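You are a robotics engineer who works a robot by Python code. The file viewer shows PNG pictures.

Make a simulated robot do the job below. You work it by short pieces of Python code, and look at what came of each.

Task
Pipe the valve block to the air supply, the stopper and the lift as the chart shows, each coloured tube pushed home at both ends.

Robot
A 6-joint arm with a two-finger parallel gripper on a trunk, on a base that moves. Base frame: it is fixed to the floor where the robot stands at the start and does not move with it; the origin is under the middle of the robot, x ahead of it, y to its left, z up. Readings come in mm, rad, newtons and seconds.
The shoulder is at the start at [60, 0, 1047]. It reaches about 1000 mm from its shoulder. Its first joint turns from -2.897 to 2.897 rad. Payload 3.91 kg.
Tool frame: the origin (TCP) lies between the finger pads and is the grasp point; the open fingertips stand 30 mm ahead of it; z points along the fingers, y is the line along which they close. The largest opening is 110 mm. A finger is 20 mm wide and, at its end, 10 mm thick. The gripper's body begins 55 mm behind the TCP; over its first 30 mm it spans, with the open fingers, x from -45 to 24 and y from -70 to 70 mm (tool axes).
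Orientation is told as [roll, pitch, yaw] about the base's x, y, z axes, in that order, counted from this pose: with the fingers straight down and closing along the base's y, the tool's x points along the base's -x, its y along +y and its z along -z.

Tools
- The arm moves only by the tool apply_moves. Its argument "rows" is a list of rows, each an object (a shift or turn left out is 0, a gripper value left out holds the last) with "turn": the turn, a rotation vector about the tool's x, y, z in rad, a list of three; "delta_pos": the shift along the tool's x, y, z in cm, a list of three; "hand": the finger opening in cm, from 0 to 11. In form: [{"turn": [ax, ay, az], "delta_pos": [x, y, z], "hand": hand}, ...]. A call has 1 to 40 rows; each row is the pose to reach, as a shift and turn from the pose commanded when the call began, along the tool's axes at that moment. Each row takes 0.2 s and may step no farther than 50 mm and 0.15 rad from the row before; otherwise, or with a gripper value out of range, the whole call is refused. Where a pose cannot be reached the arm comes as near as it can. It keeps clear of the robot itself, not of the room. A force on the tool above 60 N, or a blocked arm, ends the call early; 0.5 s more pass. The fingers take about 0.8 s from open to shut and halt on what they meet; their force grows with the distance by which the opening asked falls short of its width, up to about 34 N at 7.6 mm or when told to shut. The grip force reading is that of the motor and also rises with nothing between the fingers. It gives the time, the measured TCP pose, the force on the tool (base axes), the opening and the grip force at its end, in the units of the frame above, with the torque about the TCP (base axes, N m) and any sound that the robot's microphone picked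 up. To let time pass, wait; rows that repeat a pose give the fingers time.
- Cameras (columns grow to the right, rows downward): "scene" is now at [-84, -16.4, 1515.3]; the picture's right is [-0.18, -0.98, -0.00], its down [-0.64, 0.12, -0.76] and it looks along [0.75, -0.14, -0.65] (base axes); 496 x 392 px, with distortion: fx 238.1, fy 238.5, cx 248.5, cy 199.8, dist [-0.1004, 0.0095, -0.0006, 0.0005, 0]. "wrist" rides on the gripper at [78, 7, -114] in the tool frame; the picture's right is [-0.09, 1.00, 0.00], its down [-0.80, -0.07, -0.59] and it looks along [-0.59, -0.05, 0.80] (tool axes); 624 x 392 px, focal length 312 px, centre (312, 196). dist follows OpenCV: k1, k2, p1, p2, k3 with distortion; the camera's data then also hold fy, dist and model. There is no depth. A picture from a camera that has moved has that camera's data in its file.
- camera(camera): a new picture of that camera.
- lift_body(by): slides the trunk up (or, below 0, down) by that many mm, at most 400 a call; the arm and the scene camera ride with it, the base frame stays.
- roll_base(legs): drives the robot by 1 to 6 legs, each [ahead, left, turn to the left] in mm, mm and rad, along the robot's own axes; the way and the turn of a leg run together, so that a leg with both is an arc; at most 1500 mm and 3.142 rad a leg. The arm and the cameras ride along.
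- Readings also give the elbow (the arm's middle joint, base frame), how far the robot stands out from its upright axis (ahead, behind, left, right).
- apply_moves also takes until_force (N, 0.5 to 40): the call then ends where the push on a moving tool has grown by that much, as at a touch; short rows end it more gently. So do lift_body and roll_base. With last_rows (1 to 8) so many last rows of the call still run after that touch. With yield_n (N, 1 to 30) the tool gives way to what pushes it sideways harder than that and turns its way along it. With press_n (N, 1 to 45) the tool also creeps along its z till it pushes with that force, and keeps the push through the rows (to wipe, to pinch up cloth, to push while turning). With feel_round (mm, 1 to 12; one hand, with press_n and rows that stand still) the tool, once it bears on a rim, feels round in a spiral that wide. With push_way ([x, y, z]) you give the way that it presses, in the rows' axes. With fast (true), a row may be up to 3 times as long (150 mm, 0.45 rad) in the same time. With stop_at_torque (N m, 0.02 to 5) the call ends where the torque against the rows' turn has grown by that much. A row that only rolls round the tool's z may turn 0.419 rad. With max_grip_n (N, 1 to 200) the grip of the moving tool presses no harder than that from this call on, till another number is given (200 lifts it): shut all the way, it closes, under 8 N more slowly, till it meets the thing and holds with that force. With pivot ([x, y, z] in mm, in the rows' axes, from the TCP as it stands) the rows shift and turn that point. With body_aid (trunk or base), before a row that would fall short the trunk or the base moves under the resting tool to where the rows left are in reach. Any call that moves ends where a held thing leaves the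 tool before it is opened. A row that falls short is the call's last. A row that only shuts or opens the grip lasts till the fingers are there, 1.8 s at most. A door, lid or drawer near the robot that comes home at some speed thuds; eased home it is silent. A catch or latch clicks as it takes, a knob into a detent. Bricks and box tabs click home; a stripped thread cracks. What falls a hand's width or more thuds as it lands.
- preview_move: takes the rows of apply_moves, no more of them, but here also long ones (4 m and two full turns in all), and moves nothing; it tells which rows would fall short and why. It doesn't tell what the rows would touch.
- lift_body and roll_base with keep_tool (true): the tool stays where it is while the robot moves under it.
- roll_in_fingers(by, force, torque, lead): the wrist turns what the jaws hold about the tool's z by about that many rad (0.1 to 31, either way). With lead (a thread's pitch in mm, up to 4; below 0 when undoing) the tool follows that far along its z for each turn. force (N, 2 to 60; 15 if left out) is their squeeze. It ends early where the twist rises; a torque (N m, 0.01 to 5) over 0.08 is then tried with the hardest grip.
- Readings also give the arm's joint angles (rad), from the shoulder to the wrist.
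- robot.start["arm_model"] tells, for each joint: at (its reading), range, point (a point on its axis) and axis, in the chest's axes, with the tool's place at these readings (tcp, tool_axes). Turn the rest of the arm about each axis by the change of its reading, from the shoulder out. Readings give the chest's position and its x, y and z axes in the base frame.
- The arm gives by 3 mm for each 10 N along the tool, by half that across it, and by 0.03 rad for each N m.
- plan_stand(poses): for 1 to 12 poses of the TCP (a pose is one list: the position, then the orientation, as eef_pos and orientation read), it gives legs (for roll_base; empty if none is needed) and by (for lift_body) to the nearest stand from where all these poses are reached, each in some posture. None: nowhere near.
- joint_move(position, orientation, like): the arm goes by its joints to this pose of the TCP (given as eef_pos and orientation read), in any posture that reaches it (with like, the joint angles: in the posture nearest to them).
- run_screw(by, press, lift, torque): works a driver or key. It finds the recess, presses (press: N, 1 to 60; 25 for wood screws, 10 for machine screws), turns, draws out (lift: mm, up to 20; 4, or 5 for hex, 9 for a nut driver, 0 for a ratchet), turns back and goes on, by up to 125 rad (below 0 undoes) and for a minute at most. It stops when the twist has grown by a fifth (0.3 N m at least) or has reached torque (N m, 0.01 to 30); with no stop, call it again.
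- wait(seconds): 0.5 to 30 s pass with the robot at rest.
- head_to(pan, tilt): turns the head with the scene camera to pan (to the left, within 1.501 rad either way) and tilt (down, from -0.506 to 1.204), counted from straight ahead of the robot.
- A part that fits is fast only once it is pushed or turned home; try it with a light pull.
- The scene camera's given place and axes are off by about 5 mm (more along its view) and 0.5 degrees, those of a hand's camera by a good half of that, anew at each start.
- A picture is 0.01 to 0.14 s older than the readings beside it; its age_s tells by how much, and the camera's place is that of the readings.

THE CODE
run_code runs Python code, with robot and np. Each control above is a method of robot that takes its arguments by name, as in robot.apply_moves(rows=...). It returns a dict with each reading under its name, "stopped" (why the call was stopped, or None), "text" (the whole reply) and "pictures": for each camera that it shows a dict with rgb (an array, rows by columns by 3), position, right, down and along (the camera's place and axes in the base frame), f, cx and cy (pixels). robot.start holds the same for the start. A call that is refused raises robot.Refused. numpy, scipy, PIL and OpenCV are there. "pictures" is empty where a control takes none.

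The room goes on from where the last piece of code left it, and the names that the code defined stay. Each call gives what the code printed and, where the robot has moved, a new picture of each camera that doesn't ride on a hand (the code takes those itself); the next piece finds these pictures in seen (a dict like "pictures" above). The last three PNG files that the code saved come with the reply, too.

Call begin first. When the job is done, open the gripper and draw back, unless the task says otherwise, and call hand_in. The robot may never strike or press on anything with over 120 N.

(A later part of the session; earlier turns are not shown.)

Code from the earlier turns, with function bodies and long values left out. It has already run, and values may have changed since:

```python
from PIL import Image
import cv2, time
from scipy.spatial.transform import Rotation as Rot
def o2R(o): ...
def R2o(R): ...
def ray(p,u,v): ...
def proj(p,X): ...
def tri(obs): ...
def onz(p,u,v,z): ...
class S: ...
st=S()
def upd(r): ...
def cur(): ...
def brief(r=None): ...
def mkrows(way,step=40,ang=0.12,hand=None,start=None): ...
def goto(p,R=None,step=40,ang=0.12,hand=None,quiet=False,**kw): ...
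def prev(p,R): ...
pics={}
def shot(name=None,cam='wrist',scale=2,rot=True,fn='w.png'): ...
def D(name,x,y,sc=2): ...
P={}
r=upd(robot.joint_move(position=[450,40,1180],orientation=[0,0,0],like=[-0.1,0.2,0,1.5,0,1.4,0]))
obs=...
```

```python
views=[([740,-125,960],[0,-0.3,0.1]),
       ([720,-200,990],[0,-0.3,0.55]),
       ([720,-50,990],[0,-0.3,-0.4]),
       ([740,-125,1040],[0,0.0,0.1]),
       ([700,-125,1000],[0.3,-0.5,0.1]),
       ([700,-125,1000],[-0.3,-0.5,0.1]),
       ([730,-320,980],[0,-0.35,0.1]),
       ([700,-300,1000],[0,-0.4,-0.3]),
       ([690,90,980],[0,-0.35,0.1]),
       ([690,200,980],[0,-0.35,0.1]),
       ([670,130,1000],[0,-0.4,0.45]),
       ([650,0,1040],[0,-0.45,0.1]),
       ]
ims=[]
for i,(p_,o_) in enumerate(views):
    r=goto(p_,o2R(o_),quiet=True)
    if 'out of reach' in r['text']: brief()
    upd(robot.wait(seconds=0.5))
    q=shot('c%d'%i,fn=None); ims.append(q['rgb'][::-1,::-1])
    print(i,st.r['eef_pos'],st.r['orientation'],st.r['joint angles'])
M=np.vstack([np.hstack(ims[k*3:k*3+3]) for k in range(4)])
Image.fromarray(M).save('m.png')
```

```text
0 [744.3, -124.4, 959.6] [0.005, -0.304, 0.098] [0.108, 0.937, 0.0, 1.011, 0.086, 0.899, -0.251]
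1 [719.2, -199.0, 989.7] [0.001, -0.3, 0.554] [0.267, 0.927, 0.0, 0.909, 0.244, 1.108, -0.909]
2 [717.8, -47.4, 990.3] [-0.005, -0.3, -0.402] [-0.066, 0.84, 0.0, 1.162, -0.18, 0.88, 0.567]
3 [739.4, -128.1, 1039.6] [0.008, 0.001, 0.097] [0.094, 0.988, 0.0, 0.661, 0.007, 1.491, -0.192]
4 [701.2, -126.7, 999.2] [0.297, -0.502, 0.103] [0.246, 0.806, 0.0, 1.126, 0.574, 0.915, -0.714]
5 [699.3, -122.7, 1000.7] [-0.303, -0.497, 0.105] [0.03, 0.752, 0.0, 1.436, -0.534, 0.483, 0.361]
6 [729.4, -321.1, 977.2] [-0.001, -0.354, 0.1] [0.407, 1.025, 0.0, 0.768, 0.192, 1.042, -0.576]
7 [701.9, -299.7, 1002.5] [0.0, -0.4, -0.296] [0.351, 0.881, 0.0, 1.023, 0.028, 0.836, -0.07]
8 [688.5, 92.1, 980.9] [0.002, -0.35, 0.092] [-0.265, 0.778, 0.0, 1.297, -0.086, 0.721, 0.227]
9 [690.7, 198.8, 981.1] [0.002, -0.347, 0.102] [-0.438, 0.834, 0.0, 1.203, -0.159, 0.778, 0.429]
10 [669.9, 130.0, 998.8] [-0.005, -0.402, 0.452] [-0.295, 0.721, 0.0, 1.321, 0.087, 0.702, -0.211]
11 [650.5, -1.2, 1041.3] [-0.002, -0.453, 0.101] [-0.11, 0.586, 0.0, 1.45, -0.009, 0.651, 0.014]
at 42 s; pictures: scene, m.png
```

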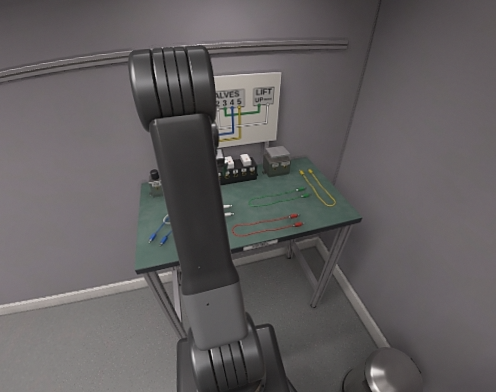

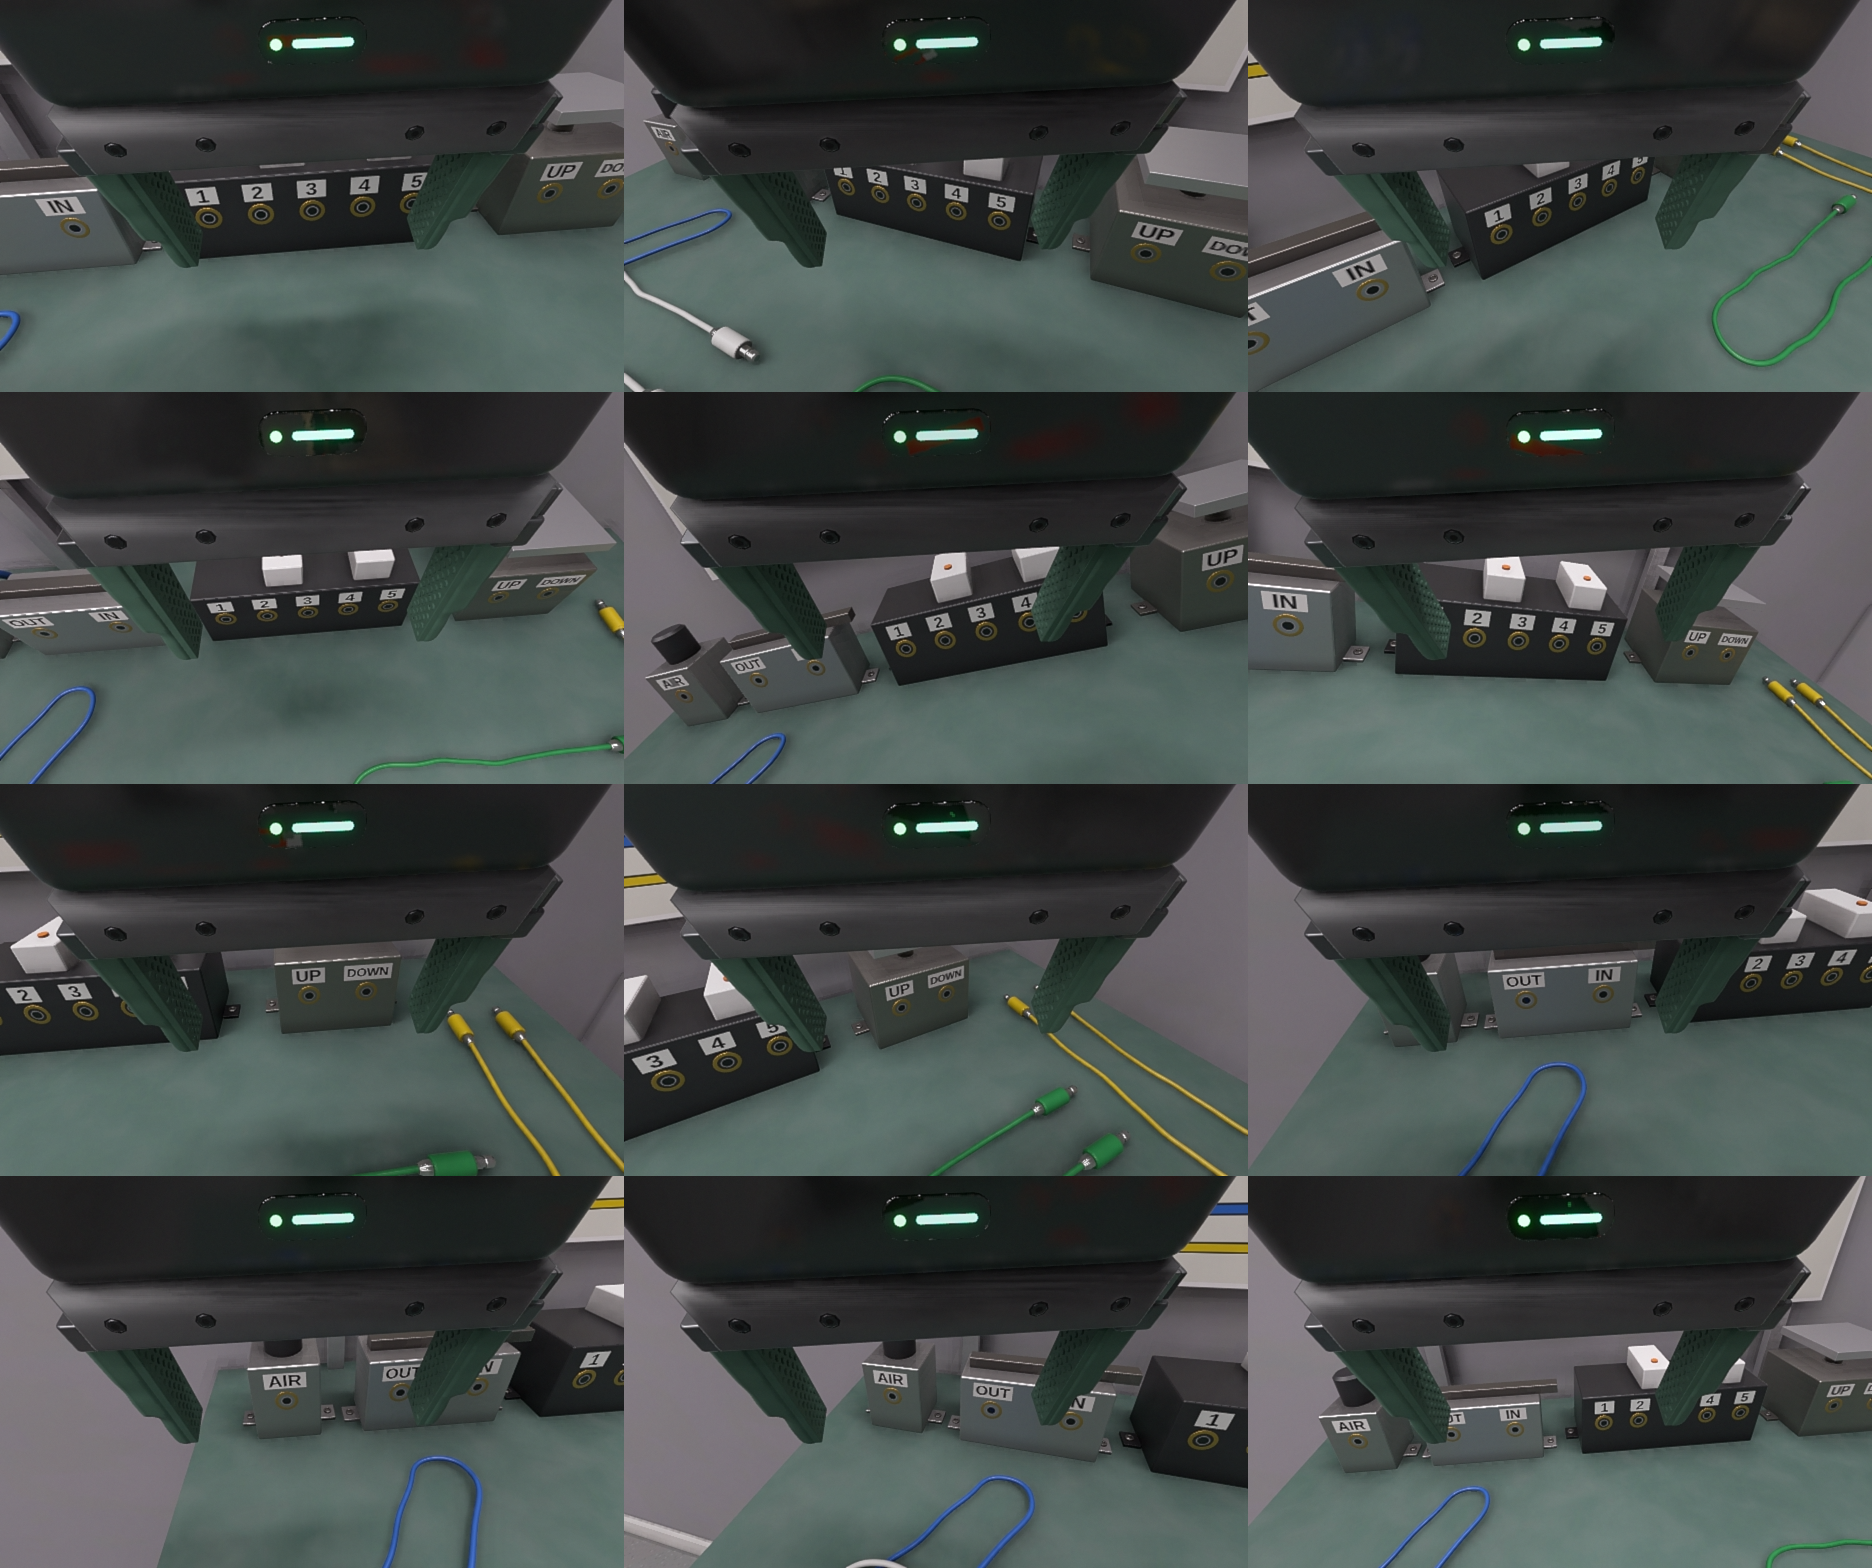

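```python
from scipy.optimize import least_squares, minimize
from scipy.ndimage import map_coordinates, gaussian_filter
def MD(i,x,y): return (pics['c%d'%i],624-(x-624*(i%3)),392-(y-392*(i//3)))
man={
'1':[(0,208,217),(2,1500,234),(3,225,619),(4,906,649),(9,584,1378),(10,1203,1440),(11,1603,1422),(1,846,187)],
'2':[(0,261,214),(1,879,194),(2,1541,217),(3,266,616),(4,945,640),(5,1474,639),(6,36,1014),(8,1750,983),(11,1639,1420)],
'3':[(0,312,211),(1,916,202),(2,1577,201),(3,308,612),(4,986,631),(5,1518,641),(6,85,1011),(7,668,1081),(8,1790,980)],
'4':[(0,362,208),(1,956,211),(2,1609,187),(3,348,609),(4,1030,622),(5,1559,644),(7,727,1063),(8,1832,977),(11,1707,1415)],
'5':[(1,1000,221),(2,1638,175),(3,388,606),(5,1597,646),(7,779,1045),(11,1740,1413)],
'IN':[(0,75,228),(2,1373,289),(3,119,627),(4,816,667),(5,1288,626),(8,1603,994),(9,478,1387),(11,1515,1429)],
'OUT':[(3,42,633),(4,758,680),(8,1526,1000),(9,400,1393),(10,990,1410),(11,1451,1434)],
'AIR':[(4,684,696),(9,287,1401),(10,892,1396),(11,1357,1441)],
'UP':[(0,549,192),(1,1146,253),(3,499,597),(4,1220,581),(5,1690,652),(6,309,995),(7,901,1007),(11,1835,1406)],
'DOWN':[(0,610,188),(1,1227,272),(3,549,593),(5,1727,655),(6,367,991),(7,947,993)],
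}
PT={}
for n,o in man.items():
    X,e=tri([MD(*k) for k in o]);PT[n]=X;print(n,X,e)
# nominal mount
def mount(p):
    t,R=p['tcp'];C=np.array([p['right'],p['down'],p['along']]).T
    return R.T@(p['position']-t),R.T@C
for i in range(0,12,3):
    print(mount(pics['c%d'%i]))
```

```text
1 [817.279 -41.598 893.588] [0.67, 0.73, 0.8, 0.64, 0.77, 1.39, 1.27, 1.46]
2 [820.566 -81.482 893.61 ] [1.02, 0.8, 0.7, 1.12, 1.49, 0.5, 1.41, 2.53, 0.43]
3 [ 825.562 -121.525  892.925] [0.62, 0.85, 1.2, 0.37, 1.52, 0.32, 1.28, 1.77, 2.75]
4 [ 829.419 -161.722  892.526] [1.06, 0.57, 1.3, 0.81, 1.41, 0.38, 1.25, 2.35, 0.52]
5 [ 833.662 -201.891  892.665] [1.29, 1.4, 0.8, 0.53, 1.88, 1.28]
IN [807.65   57.363 893.635] [1.0, 1.67, 1.73, 2.09, 0.85, 2.44, 0.45, 0.91]
OUT [799.547 127.95  894.285] [1.6, 1.77, 2.21, 0.42, 1.19, 0.6]
AIR [789.042 226.177 895.414] [1.45, 0.48, 1.41, 0.69]
UP [ 844.929 -314.884  892.897] [0.98, 1.52, 0.5, 0.69, 1.04, 0.88, 1.36, 1.23]
DOWN [ 851.049 -367.692  891.642] [0.69, 1.65, 1.1, 1.15, 0.98, 1.44]
(array([  77.604,    5.806, -114.766]), array([[-0.085, -0.802, -0.591],
       [ 0.996, -0.068, -0.051],
       [ 0.   , -0.593,  0.805]]))
(array([  77.119,    7.707, -114.665]), array([[-0.089, -0.8  , -0.593],
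       [ 0.996, -0.072, -0.052],
       [-0.001, -0.596,  0.803]]))
(array([  75.63 ,    7.096, -115.378]), array([[-0.089, -0.802, -0.59 ],
       [ 0.996, -0.071, -0.054],
       [ 0.002, -0.593,  0.805]]))
(array([  75.433,    7.759, -114.567]), array([[-0.087, -0.801, -0.593],
       [ 0.996, -0.07 , -0.052],
       [-0.   , -0.595,  0.804]]))
at 42 s; pictures: none, as the robot has not moved
```

```python
r=robot.camera(camera='wrist');print(r['text']);print(r.keys())
for k in range(3):
    r=robot.wait(seconds=0.5);q=robot.camera(camera='wrist')['pictures']['wrist']
    print(r['eef_pos'],r['orientation'],r['joint angles'],r['chest position'],q['position'],q['along'])
YAW=np.arctan2(PT['DOWN'][0]-PT['AIR'][0],PT['AIR'][1]-PT['DOWN'][1]);print(YAW)
def projN(p,X):
    d=np.asarray(X,float)-p['position']
    z=d@p['along']
    return np.stack([p['cx']+p['f']*(d@p['right'])/z,p['cy']+p['f']*(d@p['down'])/z],-1)
def samp(img,uv):
    return np.stack([map_coordinates(img[...,c].astype(float),[uv[...,1]-0.5,uv[...,0]-0.5],order=3,mode='nearest') for c in range(img.shape[2])],-1)
def rect(p,C,e1,e2,half=16,res=0.2):
    g=np.arange(-half,half+1e-6,res)
    X=C+g[None,:,None]*e1+g[:,None,None]*e2
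    return np.clip(samp(p['rgb'],projN(p,X)),0,255)
EN=np.array([np.cos(YAW),np.sin(YAW),0]);EL=np.array([-np.sin(YAW),np.cos(YAW),0]);EZ=np.array([0,0,1.])
tiles=[rect(pics['c%d'%i],PT[n],-EL,-EZ) for i,n in [(0,'1'),(0,'3'),(0,'IN'),(1,'UP'),(5,'IN'),(7,'3'),(9,'AIR'),(3,'3')]]
Image.fromarray(np.vstack([np.hstack(tiles[:4]),np.hstack(tiles[4:])]).astype(np.uint8)).resize((1288,644)).save('m.png')
```

```text
taken
dict_keys(['stopped', 'text', 'taken', 'pictures'])
[650.7, -1.6, 1041.0] [-0.002, -0.453, 0.101] [-0.11, 0.586, 0.0, 1.45, -0.009, 0.651, 0.014] [1.1, 0.1, 1045.8] [ 531.    -6.  1110.4] [ 0.884  0.036 -0.466]
[650.7, -1.7, 1041.0] [-0.002, -0.453, 0.101] [-0.11, 0.588, 0.0, 1.45, -0.009, 0.651, 0.014] [1.1, 0.1, 1045.8] [ 531.    -6.  1110.4] [ 0.884  0.036 -0.466]
[650.7, -1.6, 1041.0] [-0.002, -0.453, 0.101] [-0.11, 0.588, 0.0, 1.45, -0.009, 0.651, 0.014] [1.1, 0.1, 1045.8] [ 531.    -6.  1110.4] [ 0.884  0.036 -0.466]
0.10403545491261816
at 44 s; pictures: scene, m.png
```

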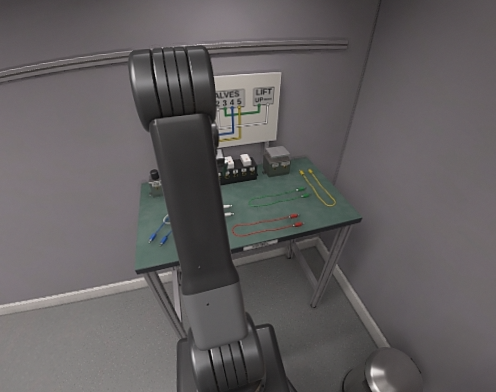

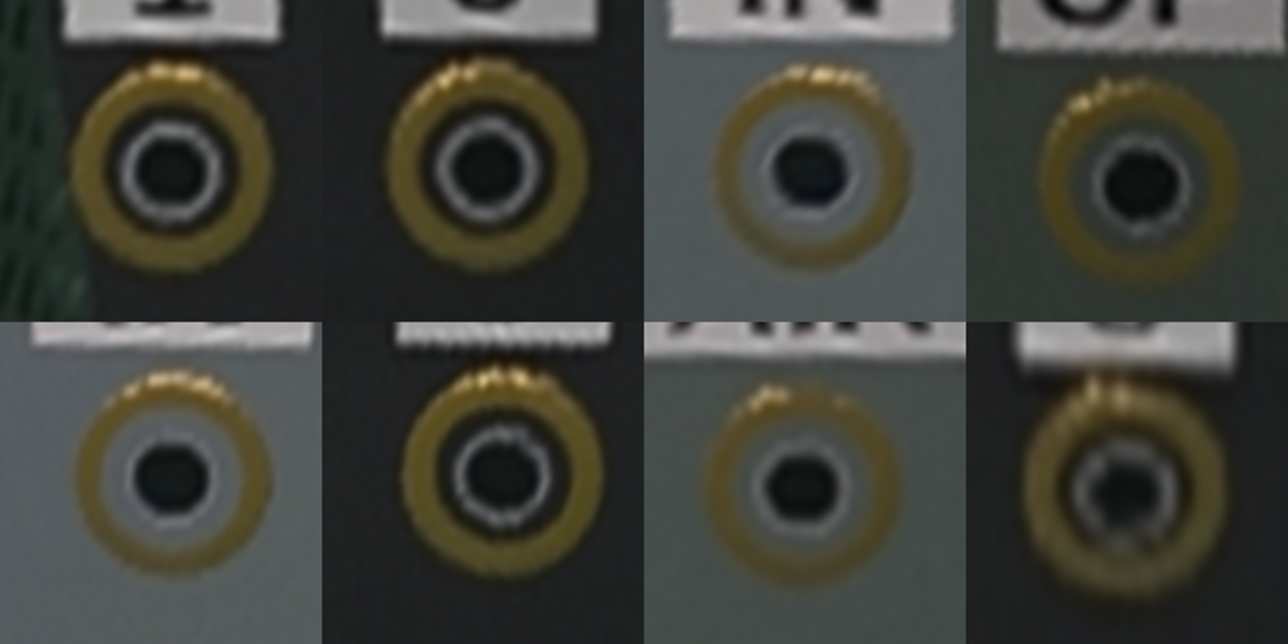

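```python
from scipy.ndimage import spline_filter
def fitport(p,C,rmax=6.0,search=3.0):
    g=p['rgb'].astype(float).mean(2)
    rs=np.arange(1.5,rmax+.01,0.5);th=np.linspace(0,2*np.pi,36,endpoint=False)
    off=rs[:,None,None]*(np.cos(th)[None,:,None]*EL+np.sin(th)[None,:,None]*EZ)
    gs=spline_filter(g,3)
    def val(a):
        uv=projN(p,C+a[0]*EL+a[1]*EZ+off)
        return map_coordinates(gs,[uv[...,1]-.5,uv[...,0]-.5],order=3,prefilter=False,mode='nearest')
    def sc(a):
        v=val(a); return -(v[(rs>=4)&(rs<=4.6)].mean()-v[rs<=3].mean())
    gg=np.arange(-search,search+.01,0.5)
    a0=min(([a,b] for a in gg for b in gg),key=sc)
    def c(a):
        v=val(a); return v.var(1).mean()/v.var()
    res=minimize(c,a0,method='Nelder-Mead',options=dict(xatol=0.01,fatol=1e-5,initial_simplex=np.array([a0,np.add(a0,[.3,0]),np.add(a0,[0,.3])])))
    X=C+res.x[0]*EL+res.x[1]*EZ
    return projN(p,X),res.fun,res.x
OBS=[]
for n,o in man.items():
    for k in o:
        p=pics['c%d'%k[0]]
        uv,f,a=fitport(p,PT[n])
        if f<0.4: OBS.append(('c%d'%k[0],n,uv,f))
        else: print('skip',n,k,f)
for n in ['1','2','3','4','5','IN','OUT','UP','DOWN']:
    uv,f,a=fitport(pics['a8'],PT[n]); print(n,f,a)
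    if f<0.4: OBS.append(('a8',n,uv,f))
names=list(PT)
tm0=np.mean([mount(pics['c%d'%i])[0] for i in range(12)],0)
Cm0=Rot.from_matrix([mount(pics['c%d'%i])[1] for i in range(12)]).mean().as_matrix()
print(tm0,Cm0)
def camof(p,x,mode):
    if mode=='given':
        C=Rot.from_matrix(np.array([p['right'],p['down'],p['along']]).T).as_matrix();t=np.array(p['position'])
    else:
        T,R=p['tcp'];C=R@Cm0;t=T+R@tm0
    t=t+C@x[:3];C=C@Rot.from_rotvec(x[3:6]).as_matrix()
    q=dict(p);q.update(position=t,right=C[:,0],down=C[:,1],along=C[:,2],f=p['f']*(1+x[6]))
    return q
def BA(mode,usef=False):
    def res(x):
        out=[]
        cams={k:camof(pics[k],x[:7],mode) for k in set(o[0] for o in OBS)}
        for k,n,uv,f in OBS:
            j=names.index(n);out+=list(projN(cams[k],x[7+3*j:10+3*j])-uv)
        out+=list(x[:3]/3*0.5)+list(x[3:6]/0.006*0.5)+[x[6]*(10 if usef else 1e4)]
        return np.array(out)
    x0=np.r_[np.zeros(7),np.concatenate([PT[n] for n in names])]
    s_=least_squares(res,x0,loss='soft_l1',f_scale=1.0,x_scale='jac')
    print(mode,usef,'rms',np.sqrt(np.mean(s_.fun[:-7]**2)),s_.x[:3],s_.x[3:7]*1000)
    return s_
for m in ['given','tcp']:
    for uf in [False,True]:
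        s_=BA(m,uf)
    print(s_.x[7:].reshape(-1,3))
```

```text
1 0.037204116867722424 [-1.218  0.32 ]
2 0.03534624362847291 [-1.173  0.509]
3 0.03520787236729602 [-0.75   0.263]
4 0.040841836188554914 [-0.295  0.632]
5 0.051679110466474346 [0.088 0.128]
IN 0.011746260894995055 [-0.814  0.755]
OUT 0.015718513176902017 [-2.979  1.112]
UP 0.02393548164565116 [-0.513 -0.906]
DOWN 0.02758069913229009 [-0.332 -0.471]
[  77.184    6.82  -114.172] [[-0.088 -0.801 -0.592]
 [ 0.996 -0.071 -0.052]
 [ 0.    -0.594  0.804]]
given False rms 0.6230290133144001 [-1.706  0.757 -1.792] [ 1.643 -1.556 -3.697 -0.   ]
given True rms 0.6230233341893608 [-1.707  0.756 -1.786] [ 1.64  -1.554 -3.697 -0.025]
[[ 816.074  -44.824  893.923]
 [ 819.631  -84.454  893.975]
 [ 823.86  -124.407  893.782]
 [ 828.339 -164.31   893.48 ]
 [ 832.494 -204.221  893.284]
 [ 806.438   54.948  893.674]
 [ 799.217  124.763  894.087]
 [ 788.932  224.155  894.377]
 [ 844.028 -317.85   893.493]
 [ 849.799 -370.154  892.899]]
tcp False rms 0.8120724894178136 [-2.707  1.399 -1.68 ] [ 3.225  2.985 -6.309  0.   ]
tcp True rms 0.809849103428582 [-2.663  1.535 -2.381] [ 3.61   2.735 -6.32   2.796]
[[ 815.835  -44.675  894.004]
 [ 819.285  -84.273  894.62 ]
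 [ 823.6   -124.108  894.59 ]
 [ 828.374 -163.891  894.376]
 [ 832.513 -203.651  894.501]
 [ 805.517   54.813  894.07 ]
 [ 797.736  124.161  893.827]
 [ 787.181  223.425  894.066]
 [ 843.84  -316.509  894.62 ]
 [ 849.35  -368.21   894.212]]
at 44 s; pictures: none, as the robot has not moved
```

```python
keys=sorted(set(o[0] for o in OBS))
def BA2():
    def res(x):
        out=[];cams={}
        for i,k in enumerate(keys):
            q=camof(pics[k],np.r_[x[:6],0],'given');d=x[36+6*i:42+6*i]
            cams[k]=camof(q,np.r_[d,0],'given');out+=list(d[:3]/0.5)+list(d[3:]/0.002)
        for k,n,uv,f in OBS:
            j=names.index(n);out+=list((projN(cams[k],x[6+3*j:9+3*j])-uv)/0.12)
        out+=list(x[:3]/2)+list(x[3:6]/0.005)
        return np.array(out)
    x0=np.r_[np.zeros(6),np.concatenate([PT[n] for n in names]),np.zeros(6*len(keys))]
    return least_squares(res,x0,loss='soft_l1',f_scale=2.0,x_scale='jac')
s_=BA2();x=s_.x
cov=np.linalg.inv(s_.jac.T@s_.jac);sd=np.sqrt(np.diag(cov))
print(x[:3],x[3:6]*1000,sd[:3],sd[3:6]*1000)
print(x[6:36].reshape(-1,3));print(x[36:].reshape(-1,6)*[1,1,1,1e3,1e3,1e3])
print('px rms',np.sqrt(np.mean((s_.fun[6*len(keys):-6]*0.12)**2)))
XC=np.r_[x[:6],0]
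for j,n in enumerate(names): PT[n]=x[6+3*j:9+3*j].copy()
def toolcam(xc):
    return camof(dict(position=tm0,right=Cm0[:,0],down=Cm0[:,1],along=Cm0[:,2],f=311.8,cx=312.,cy=196.),xc,'given')
for xc in [np.zeros(7),XC]:
    tc=toolcam(xc)
    print([ (np.array([624,392])-projN(tc,X))*2 for X in [(-10,55,30),(10,55,30),(-10,-55,30),(10,-55,30)]])
im=Image.fromarray(pics['a7']['rgb'][::-1,::-1])
a=im.crop((150,210,230,280)).resize((640,560),Image.BICUBIC);b=im.crop((390,190,470,260)).resize((640,560),Image.BICUBIC)
Image.fromarray(np.hstack([np.array(a),np.array(b)])).save('m.png')
```

```text
[-1.963  0.162 -1.403] [-1.62   0.799 -3.136] [0.709 0.922 0.81 ] [2.067 1.82  1.398]
[[ 816.698  -44.066  893.723]
 [ 820.729  -83.938  893.689]
 [ 824.823 -123.827  893.65 ]
 [ 829.075 -163.701  893.514]
 [ 833.063 -203.571  893.475]
 [ 806.581   55.546  893.869]
 [ 799.338  125.204  893.983]
 [ 789.189  224.725  894.133]
 [ 844.604 -317.259  893.4  ]
 [ 849.967 -369.209  893.235]]
[[ 0.361 -0.237 -0.281  1.06  -0.073 -1.833]
 [-0.047  0.176 -0.884 -0.46   0.373  1.251]
 [ 0.104  0.247  0.453 -1.283 -0.021  0.417]
 [ 0.339  0.091 -0.63   0.031  0.723 -0.316]
 [-0.291 -0.145  0.189  0.745 -0.403  0.414]
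 [ 0.935  0.132  0.546 -1.335  1.672  0.342]
 [-0.503 -0.056  0.116  0.35  -0.102 -1.085]
 [ 0.104 -0.477  0.473  1.553 -0.756 -0.199]
 [-0.351 -0.046 -0.857  0.179  0.117 -1.793]
 [-0.371 -0.027  0.168  0.106 -1.949  0.556]
 [ 0.062  0.071 -0.26  -0.064  0.852  0.231]
 [-0.361  0.765  0.584 -3.634  0.08   0.986]
 [ 0.073 -0.401 -0.004  1.712 -0.438  0.284]]
px rms 0.029407266644907226
[array([413.623, 464.491]), array([404.544, 535.322]), array([820.763, 433.604]), array([842.32 , 499.571])]
[array([408.33 , 464.812]), array([398.648, 534.989]), array([812.481, 435.466]), array([833.049, 500.983])]
at 44 s; pictures: m.png
```

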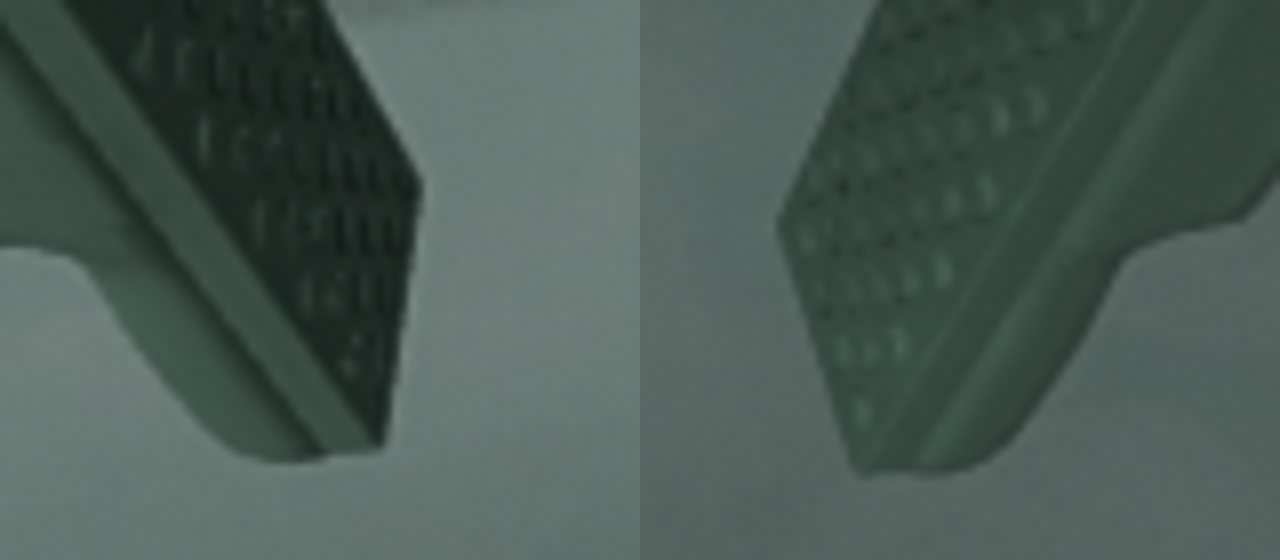

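```python
def cal(p): return camof(p,XC,'given')
CP={k:camof(cal(pics[k]),np.r_[x[36+6*i:42+6*i],0],'given') for i,k in enumerate(keys)}
for k in pics:
    if k not in CP: CP[k]=cal(pics[k])
pts=np.array([PT[n] for n in names]);YAW=np.arctan(-np.polyfit(pts[:,1],pts[:,0],1)[0]);print('yaw',YAW)
EN=np.array([np.cos(YAW),np.sin(YAW),0]);EL=np.array([-np.sin(YAW),np.cos(YAW),0])
ORG=PT['3'].copy()
def B(X): 
    d=np.asarray(X)-ORG; return np.array([d@EN,d@EL,np.asarray(X)[2]])
def W(n,l,z): 
    X=ORG+n*EN+l*EL; X[2]=z; return X
for n in names: print(n,B(PT[n]))
def MD2(i,x,y): return (CP['c%d'%i],624-(x-624*(i%3)),392-(y-392*(i//3)))
def D(name,x,y,sc=2): return (CP[name],624-x/sc,392-y/sc)
def onplane(o3,X0,nrm):
    o,d=ray(*o3);return o+d*((X0-o)@nrm)/(d@nrm)
for lab,o in [('vb bottom L',D('a8',420,547)),('vb bottom R',D('a8',832,517)),('vb top L',D('a8',389,408)),('lift bottom',D('a8',946,508)),('lift top',D('a8',1202,362)),('stop bottom',D('a8',52,574))]:
    print(lab,B(onplane(o,ORG,EN)))
for lab,o in [('valve top front L',[D('a8',539,335),MD2(3,262,560),MD2(5,1485,571)]),
   ('plat front R top',[D('a8',1214,290),MD2(3,616,546),D('a1',778,442)]),
   ('plat front L top',[MD2(1,1124,175),MD2(11,1794,1337),D('a1',689,451)]),
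   ('bar front R',[D('a3',524,420),MD2(11,1557,1384),MD2(4,855,614)]),
   ('knob top',[MD2(4,672,634),MD2(11,1347,1377),D('a1',150,508)])]:
    X,e=tri(o);print(lab,B(X),e)
_shot=shot
def shot(name='last',fn='w.png',scale=2):
    q=_shot(name,fn=fn,scale=scale);CP[name]=cal(q);return CP[name]
goto([560,110,990],o2R([0,0,0.1]));upd(robot.wait(seconds=0.5))
q=shot('b1')
```

```text
yaw 0.1019738263273749
1 [  0.037  80.174 893.723]
2 [ -0.012  40.099 893.689]
3 [  0.     0.   893.65]
4 [  0.171 -40.099 893.514]
5 [  0.079 -80.169 893.475]
IN [  0.113 180.298 893.869]
OUT [ -0.001 250.332 893.983]
AIR [  0.033 350.369 894.133]
UP [  -0.013 -194.44   893.4  ]
DOWN [   0.034 -246.667  893.235]
vb bottom L [  0.    103.962 851.24 ]
vb bottom R [  -0.    -104.367  851.066]
vb top L [ -0.    103.318 929.946]
lift bottom [  -0.    -164.744  851.479]
lift top [  -0.    -272.499  928.04 ]
stop bottom [  0.    277.574 851.26 ]
valve top front L [ 22.621  37.788 950.884] [0.51, 0.14, 0.48]
plat front R top [  -0.313 -263.021  964.272] [0.54, 1.77, 2.09]
plat front L top [  53.141 -175.253  942.892] [12.46, 17.46, 8.44]
bar front R [ 28.388 129.444 930.434] [1.9, 2.0, 0.8]
knob top [ 39.043 358.465 956.092] [0.75, 2.87, 2.33]
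t 45.0 pos [562.6, 112.2, 990.5] ori [0.002, 0.005, 0.096] F [0.0, 0.3, 0.2] T [-0.01, -0.01, 0.03] w 110.1 g 0.0 stop None
    ["joints allow a turn about the tool's z of: [2.618, -3.142]"]
at 45 s; pictures: scene, w.png
```

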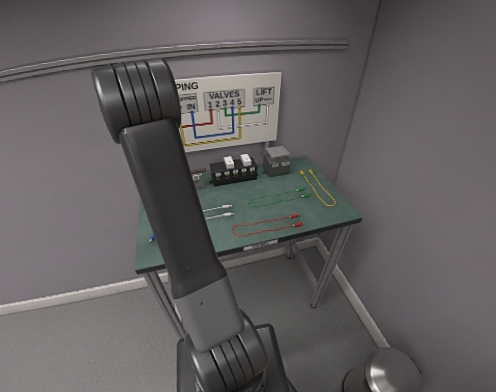

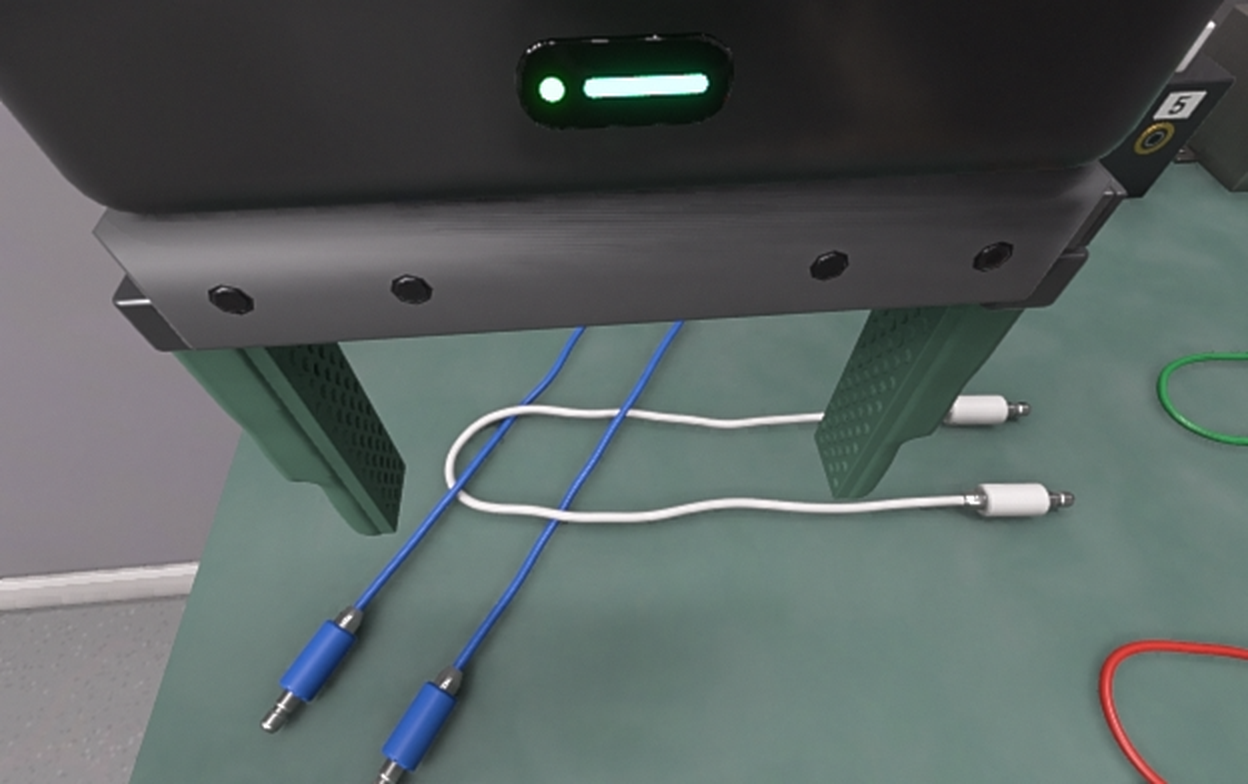

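```python
ZT=851.2
goto([600,130,915],o2R([0,-0.1,0.1]));upd(robot.wait(seconds=0.5))
q=shot('b2')
Image.fromarray(q['rgb'][::-1,::-1]).crop((180,160,440,360)).resize((1300,1000),Image.BICUBIC).save('m.png')
```

```text
t 46.5 pos [599.3, 127.9, 915.6] ori [-0.001, -0.103, 0.103] F [0.5, -0.5, 1.2] T [-0.01, -0.01, 0.0] w 110.1 g 0.0 stop None
    ["joints allow a turn about the tool's z of: [2.618, -3.142]"]
at 47 s; pictures: scene, w.png, m.png
```

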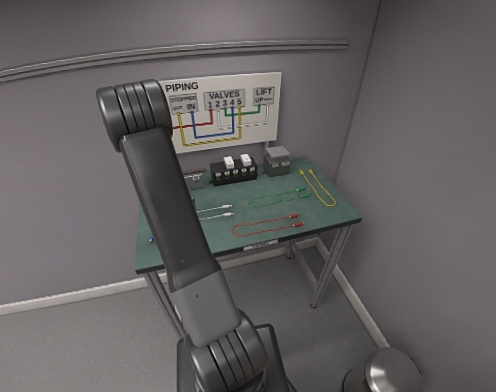

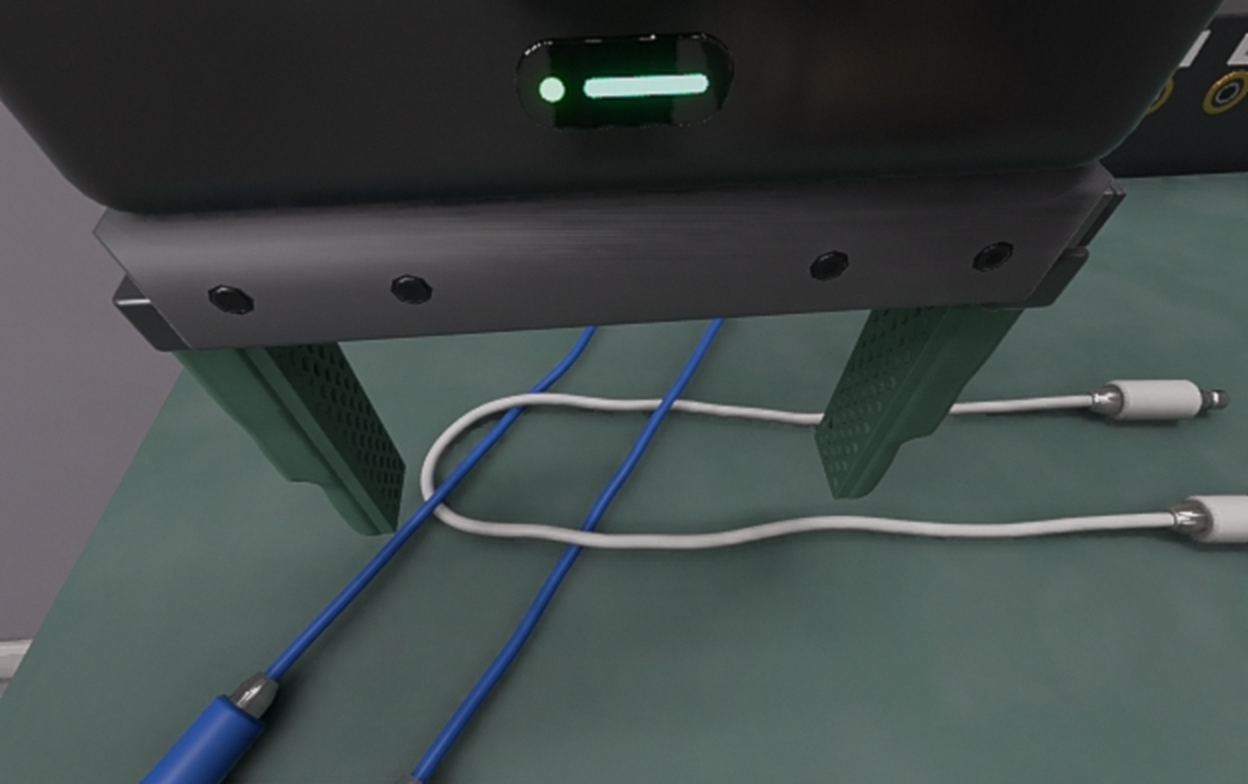

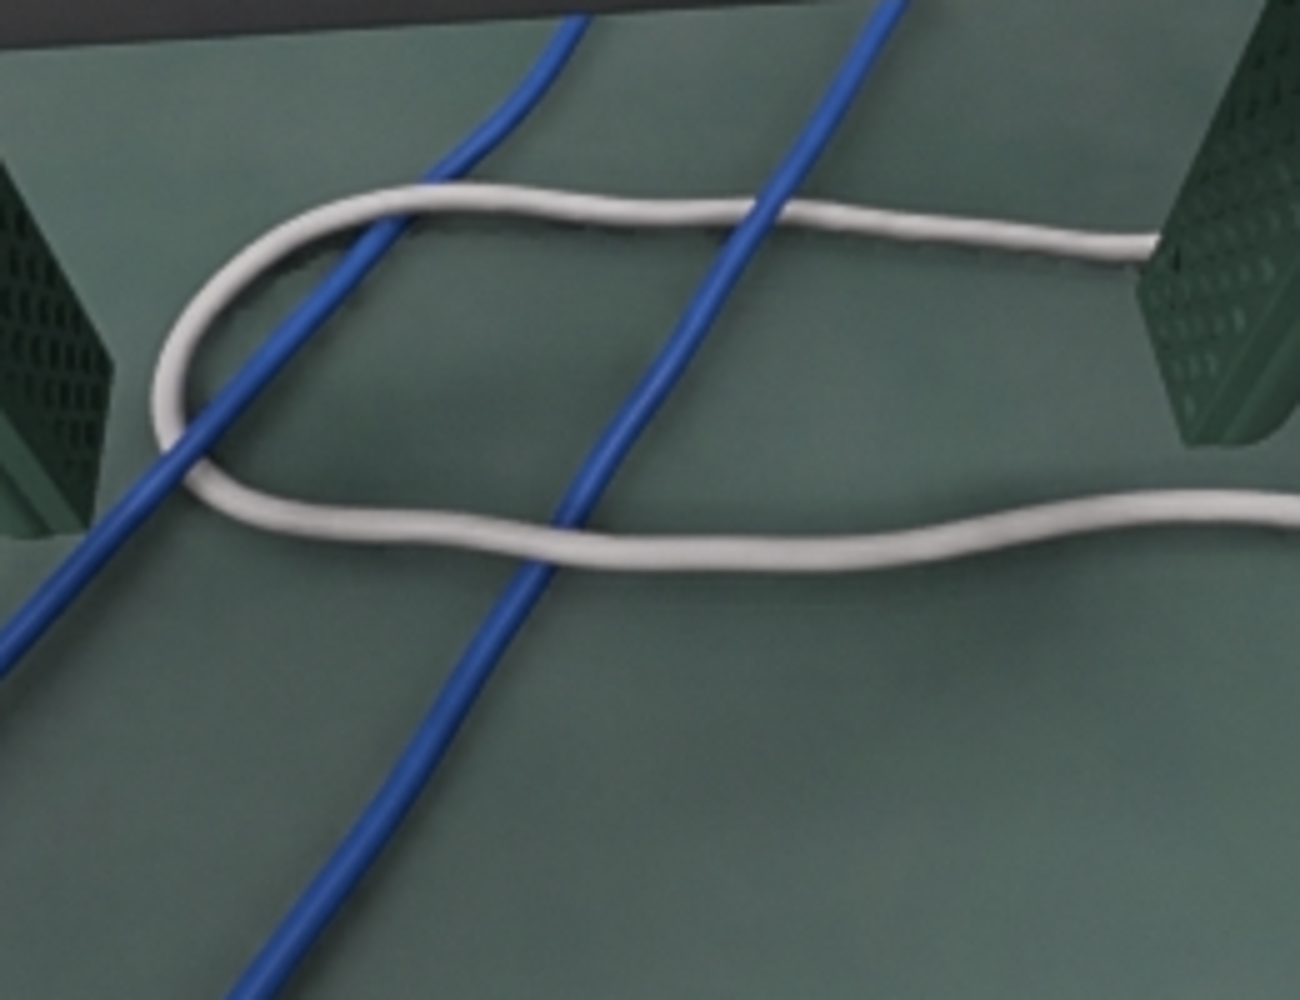

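```python
st.cmd=cur()
_cur=cur
def meas(): return np.array(st.r['eef_pos'],float), o2R(st.r['orientation'])
def cur(): return st.cmd[0].copy(),st.cmd[1].copy()
def blend(p,R,g=0.4):
    pm,Rm=meas()
    if np.linalg.norm(pm-p)>5 or Rot.from_matrix(R.T@Rm).magnitude()>0.03: g=1
    st.cmd=(p+g*(pm-p),R@Rot.from_rotvec(g*Rot.from_matrix(R.T@Rm).as_rotvec()).as_matrix())
def move(way,step=35,ang=0.11,hand=None,quiet=False,hold=0,g=0.4,**kw):
    rows=mkrows(way,step,ang,hand)
    rows+= [rows[-1]]*hold
    assert len(rows)<=40,len(rows)
    Rl=st.cmd[1]
    for p_,R_ in way:
        if R_ is not None: Rl=R_
    r=upd(robot.apply_moves(rows=rows,**kw))
    bad=bool(r['stopped']) or 'out of reach' in r['text']
    blend(np.array(way[-1][0],float),Rl,1 if (bad or 'press_n' in kw) else g)
    if not quiet or bad: brief()
    return r
def goto(p,R=None,**kw): return move([(p,R)],**kw)
def shot(name='last',fn='w.png',scale=2):
    q=dict(robot.camera(camera='wrist')['pictures']['wrist']);q['tcp']=meas();pics[name]=q;CP[name]=cal(q)
    if fn: Image.fromarray(q['rgb'][::-1,::-1]).resize((624*scale,392*scale),Image.LANCZOS).save(fn)
    return CP[name]
def crop(q,X,fn='m.png',half=(80,60),k=7,marks=(),img=False):
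    uv=np.array([624,392])-projN(q,X);x0,y0=int(uv[0]-half[0]),int(uv[1]-half[1])
    im=Image.fromarray(q['rgb'][::-1,::-1]).crop((x0,y0,x0+2*half[0],y0+2*half[1])).resize((2*half[0]*k,2*half[1]*k),Image.BICUBIC)
    a=np.array(im)
    for m in marks:
        m=np.atleast_2d(m);u=((np.array([624,392])-projN(q,m))-[x0,y0])*k
        for t in u: cv2.circle(a,(int(t[0]),int(t[1])),1 if len(m)>3 else 3,(255,0,255),-1)
    if fn: Image.fromarray(a).save(fn)
    return a if img else (x0,y0,k)
TILT=0.2
def Rg(yaw,tilt=None): return o2R([0,-(TILT if tilt is None else tilt),yaw])
move([([600,130,980],None),([690,-380,960],Rg(-np.pi/2+0.1))],hand=4.0)
goto([712,-395,915],Rg(-np.pi/2+0.1),hold=2)
q=shot('g1a')
def topview(q,C,yaw,z,half=40,res=0.1):
    e1=np.array([np.cos(yaw),np.sin(yaw),0]);e2=np.array([np.sin(yaw),-np.cos(yaw),0])
    C=np.array([C[0],C[1],z]);return rect(q,C,e2,-e1,half,res).astype(np.uint8)
crop(q,[712,-404,858])
```

```text
t 51.4 pos [688.1, -379.2, 958.6] ori [-0.003, -0.193, -1.469] F [0.4, -0.1, -0.4] T [-0.01, -0.03, -0.03] w 40.3 g 0.0 stop None
    ["joints allow a turn about the tool's z of: [1.745, -4.014]"]
t 52.3 pos [709.5, -395.6, 913.4] ori [-0.006, -0.203, -1.471] F [-0.8, 0.3, 0.5] T [0.01, -0.01, 0.03] w 40.3 g 0.0 stop None
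    ['mean force: [0.14, 0.01, -0.43]', "joints allow a turn about the tool's z of: [1.745, -4.014]"]
at 52 s; pictures: scene, w.png, m.png
```

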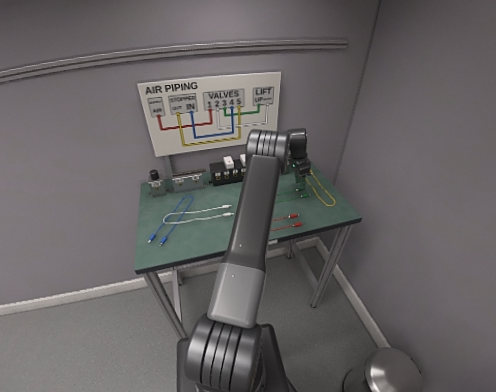

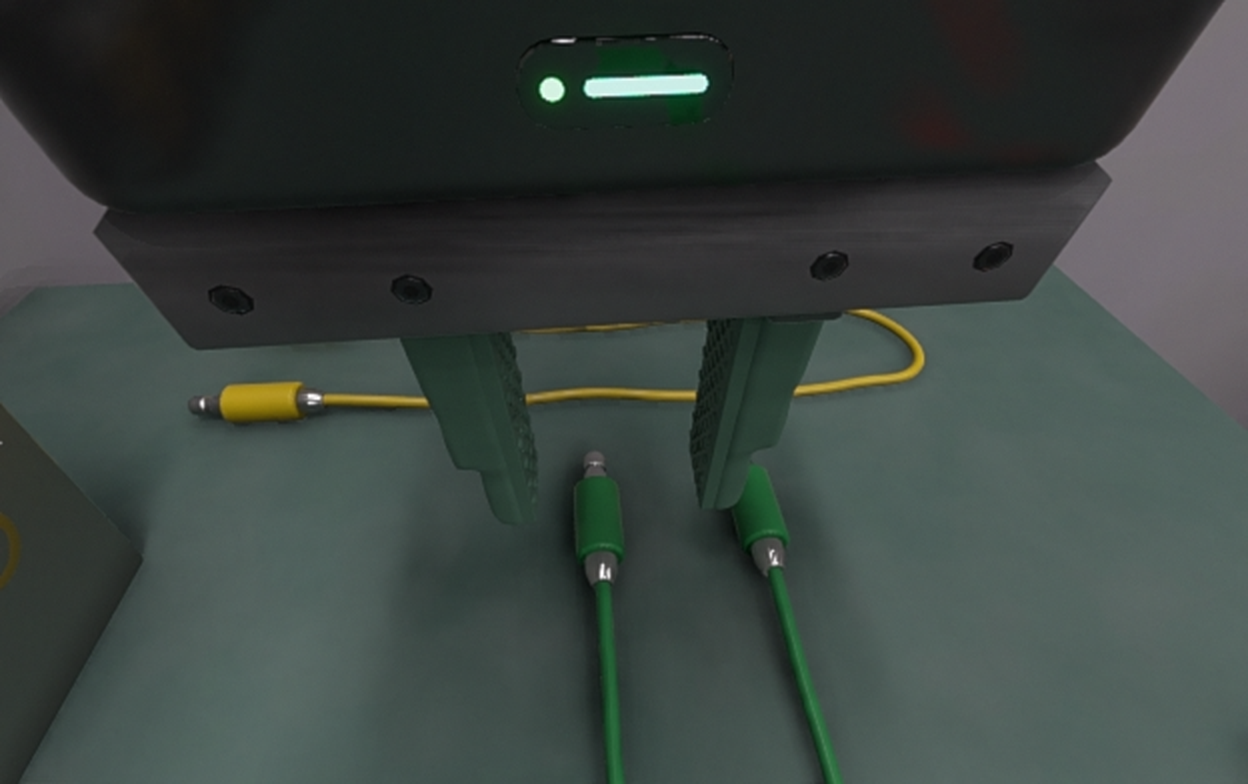

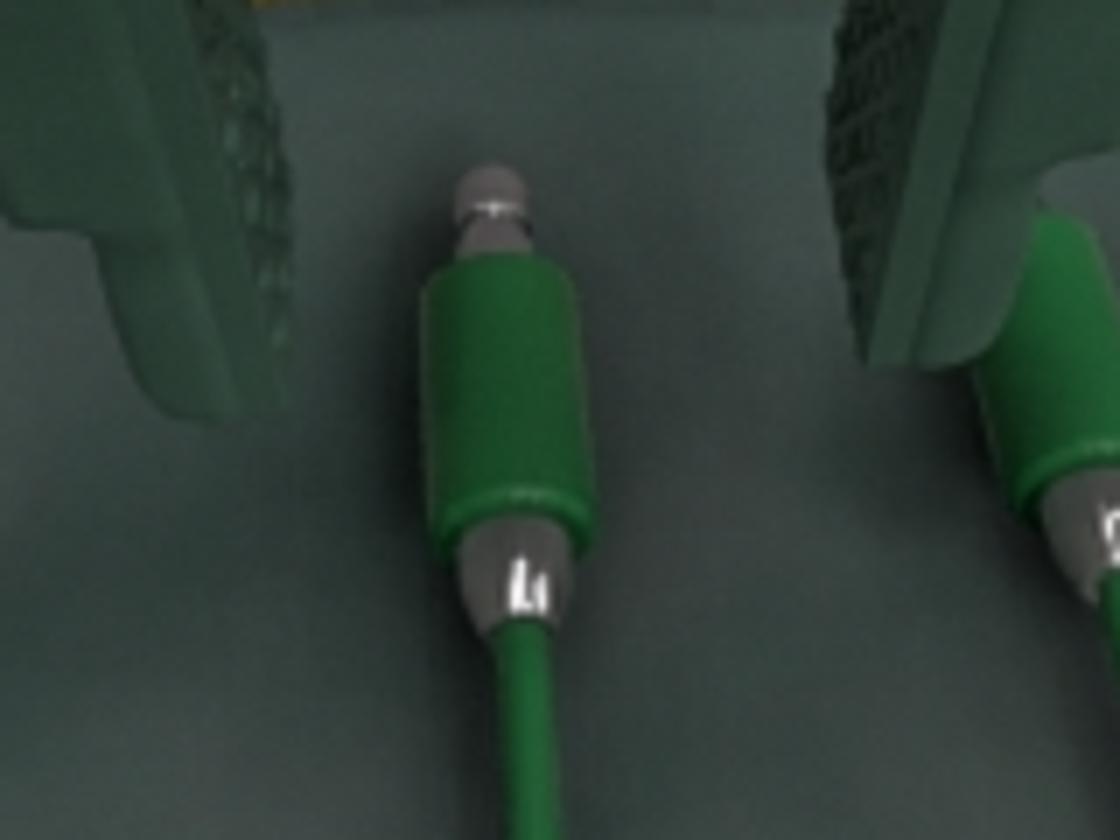

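```python
def grid(a,res=0.1):
    a=a.copy();n=a.shape[0]
    for k in range(0,n,int(round(5/res))):
        c=(255,255,0) if (k-n//2)==0 else (200,200,200)
        a[k,::4]=c;a[::4,k]=c
    return a
Xr=onz(*D('a7',611,596),858.2);Xy=onz(*D('g1a',261,402),858.2)
a=topview(CP['a7'],Xr,-np.pi/2+YAW,858.2,half=35);b=topview(CP['g1a'],Xy,YAW,858.2,half=35)
print(Xr,Xy)
Image.fromarray(np.hstack([grid(a),grid(b)])).save('m.png')
```

```text
[ 555.017 -316.634  858.2  ] [ 841.635 -456.643  858.2  ]
at 52 s; pictures: m.png
```

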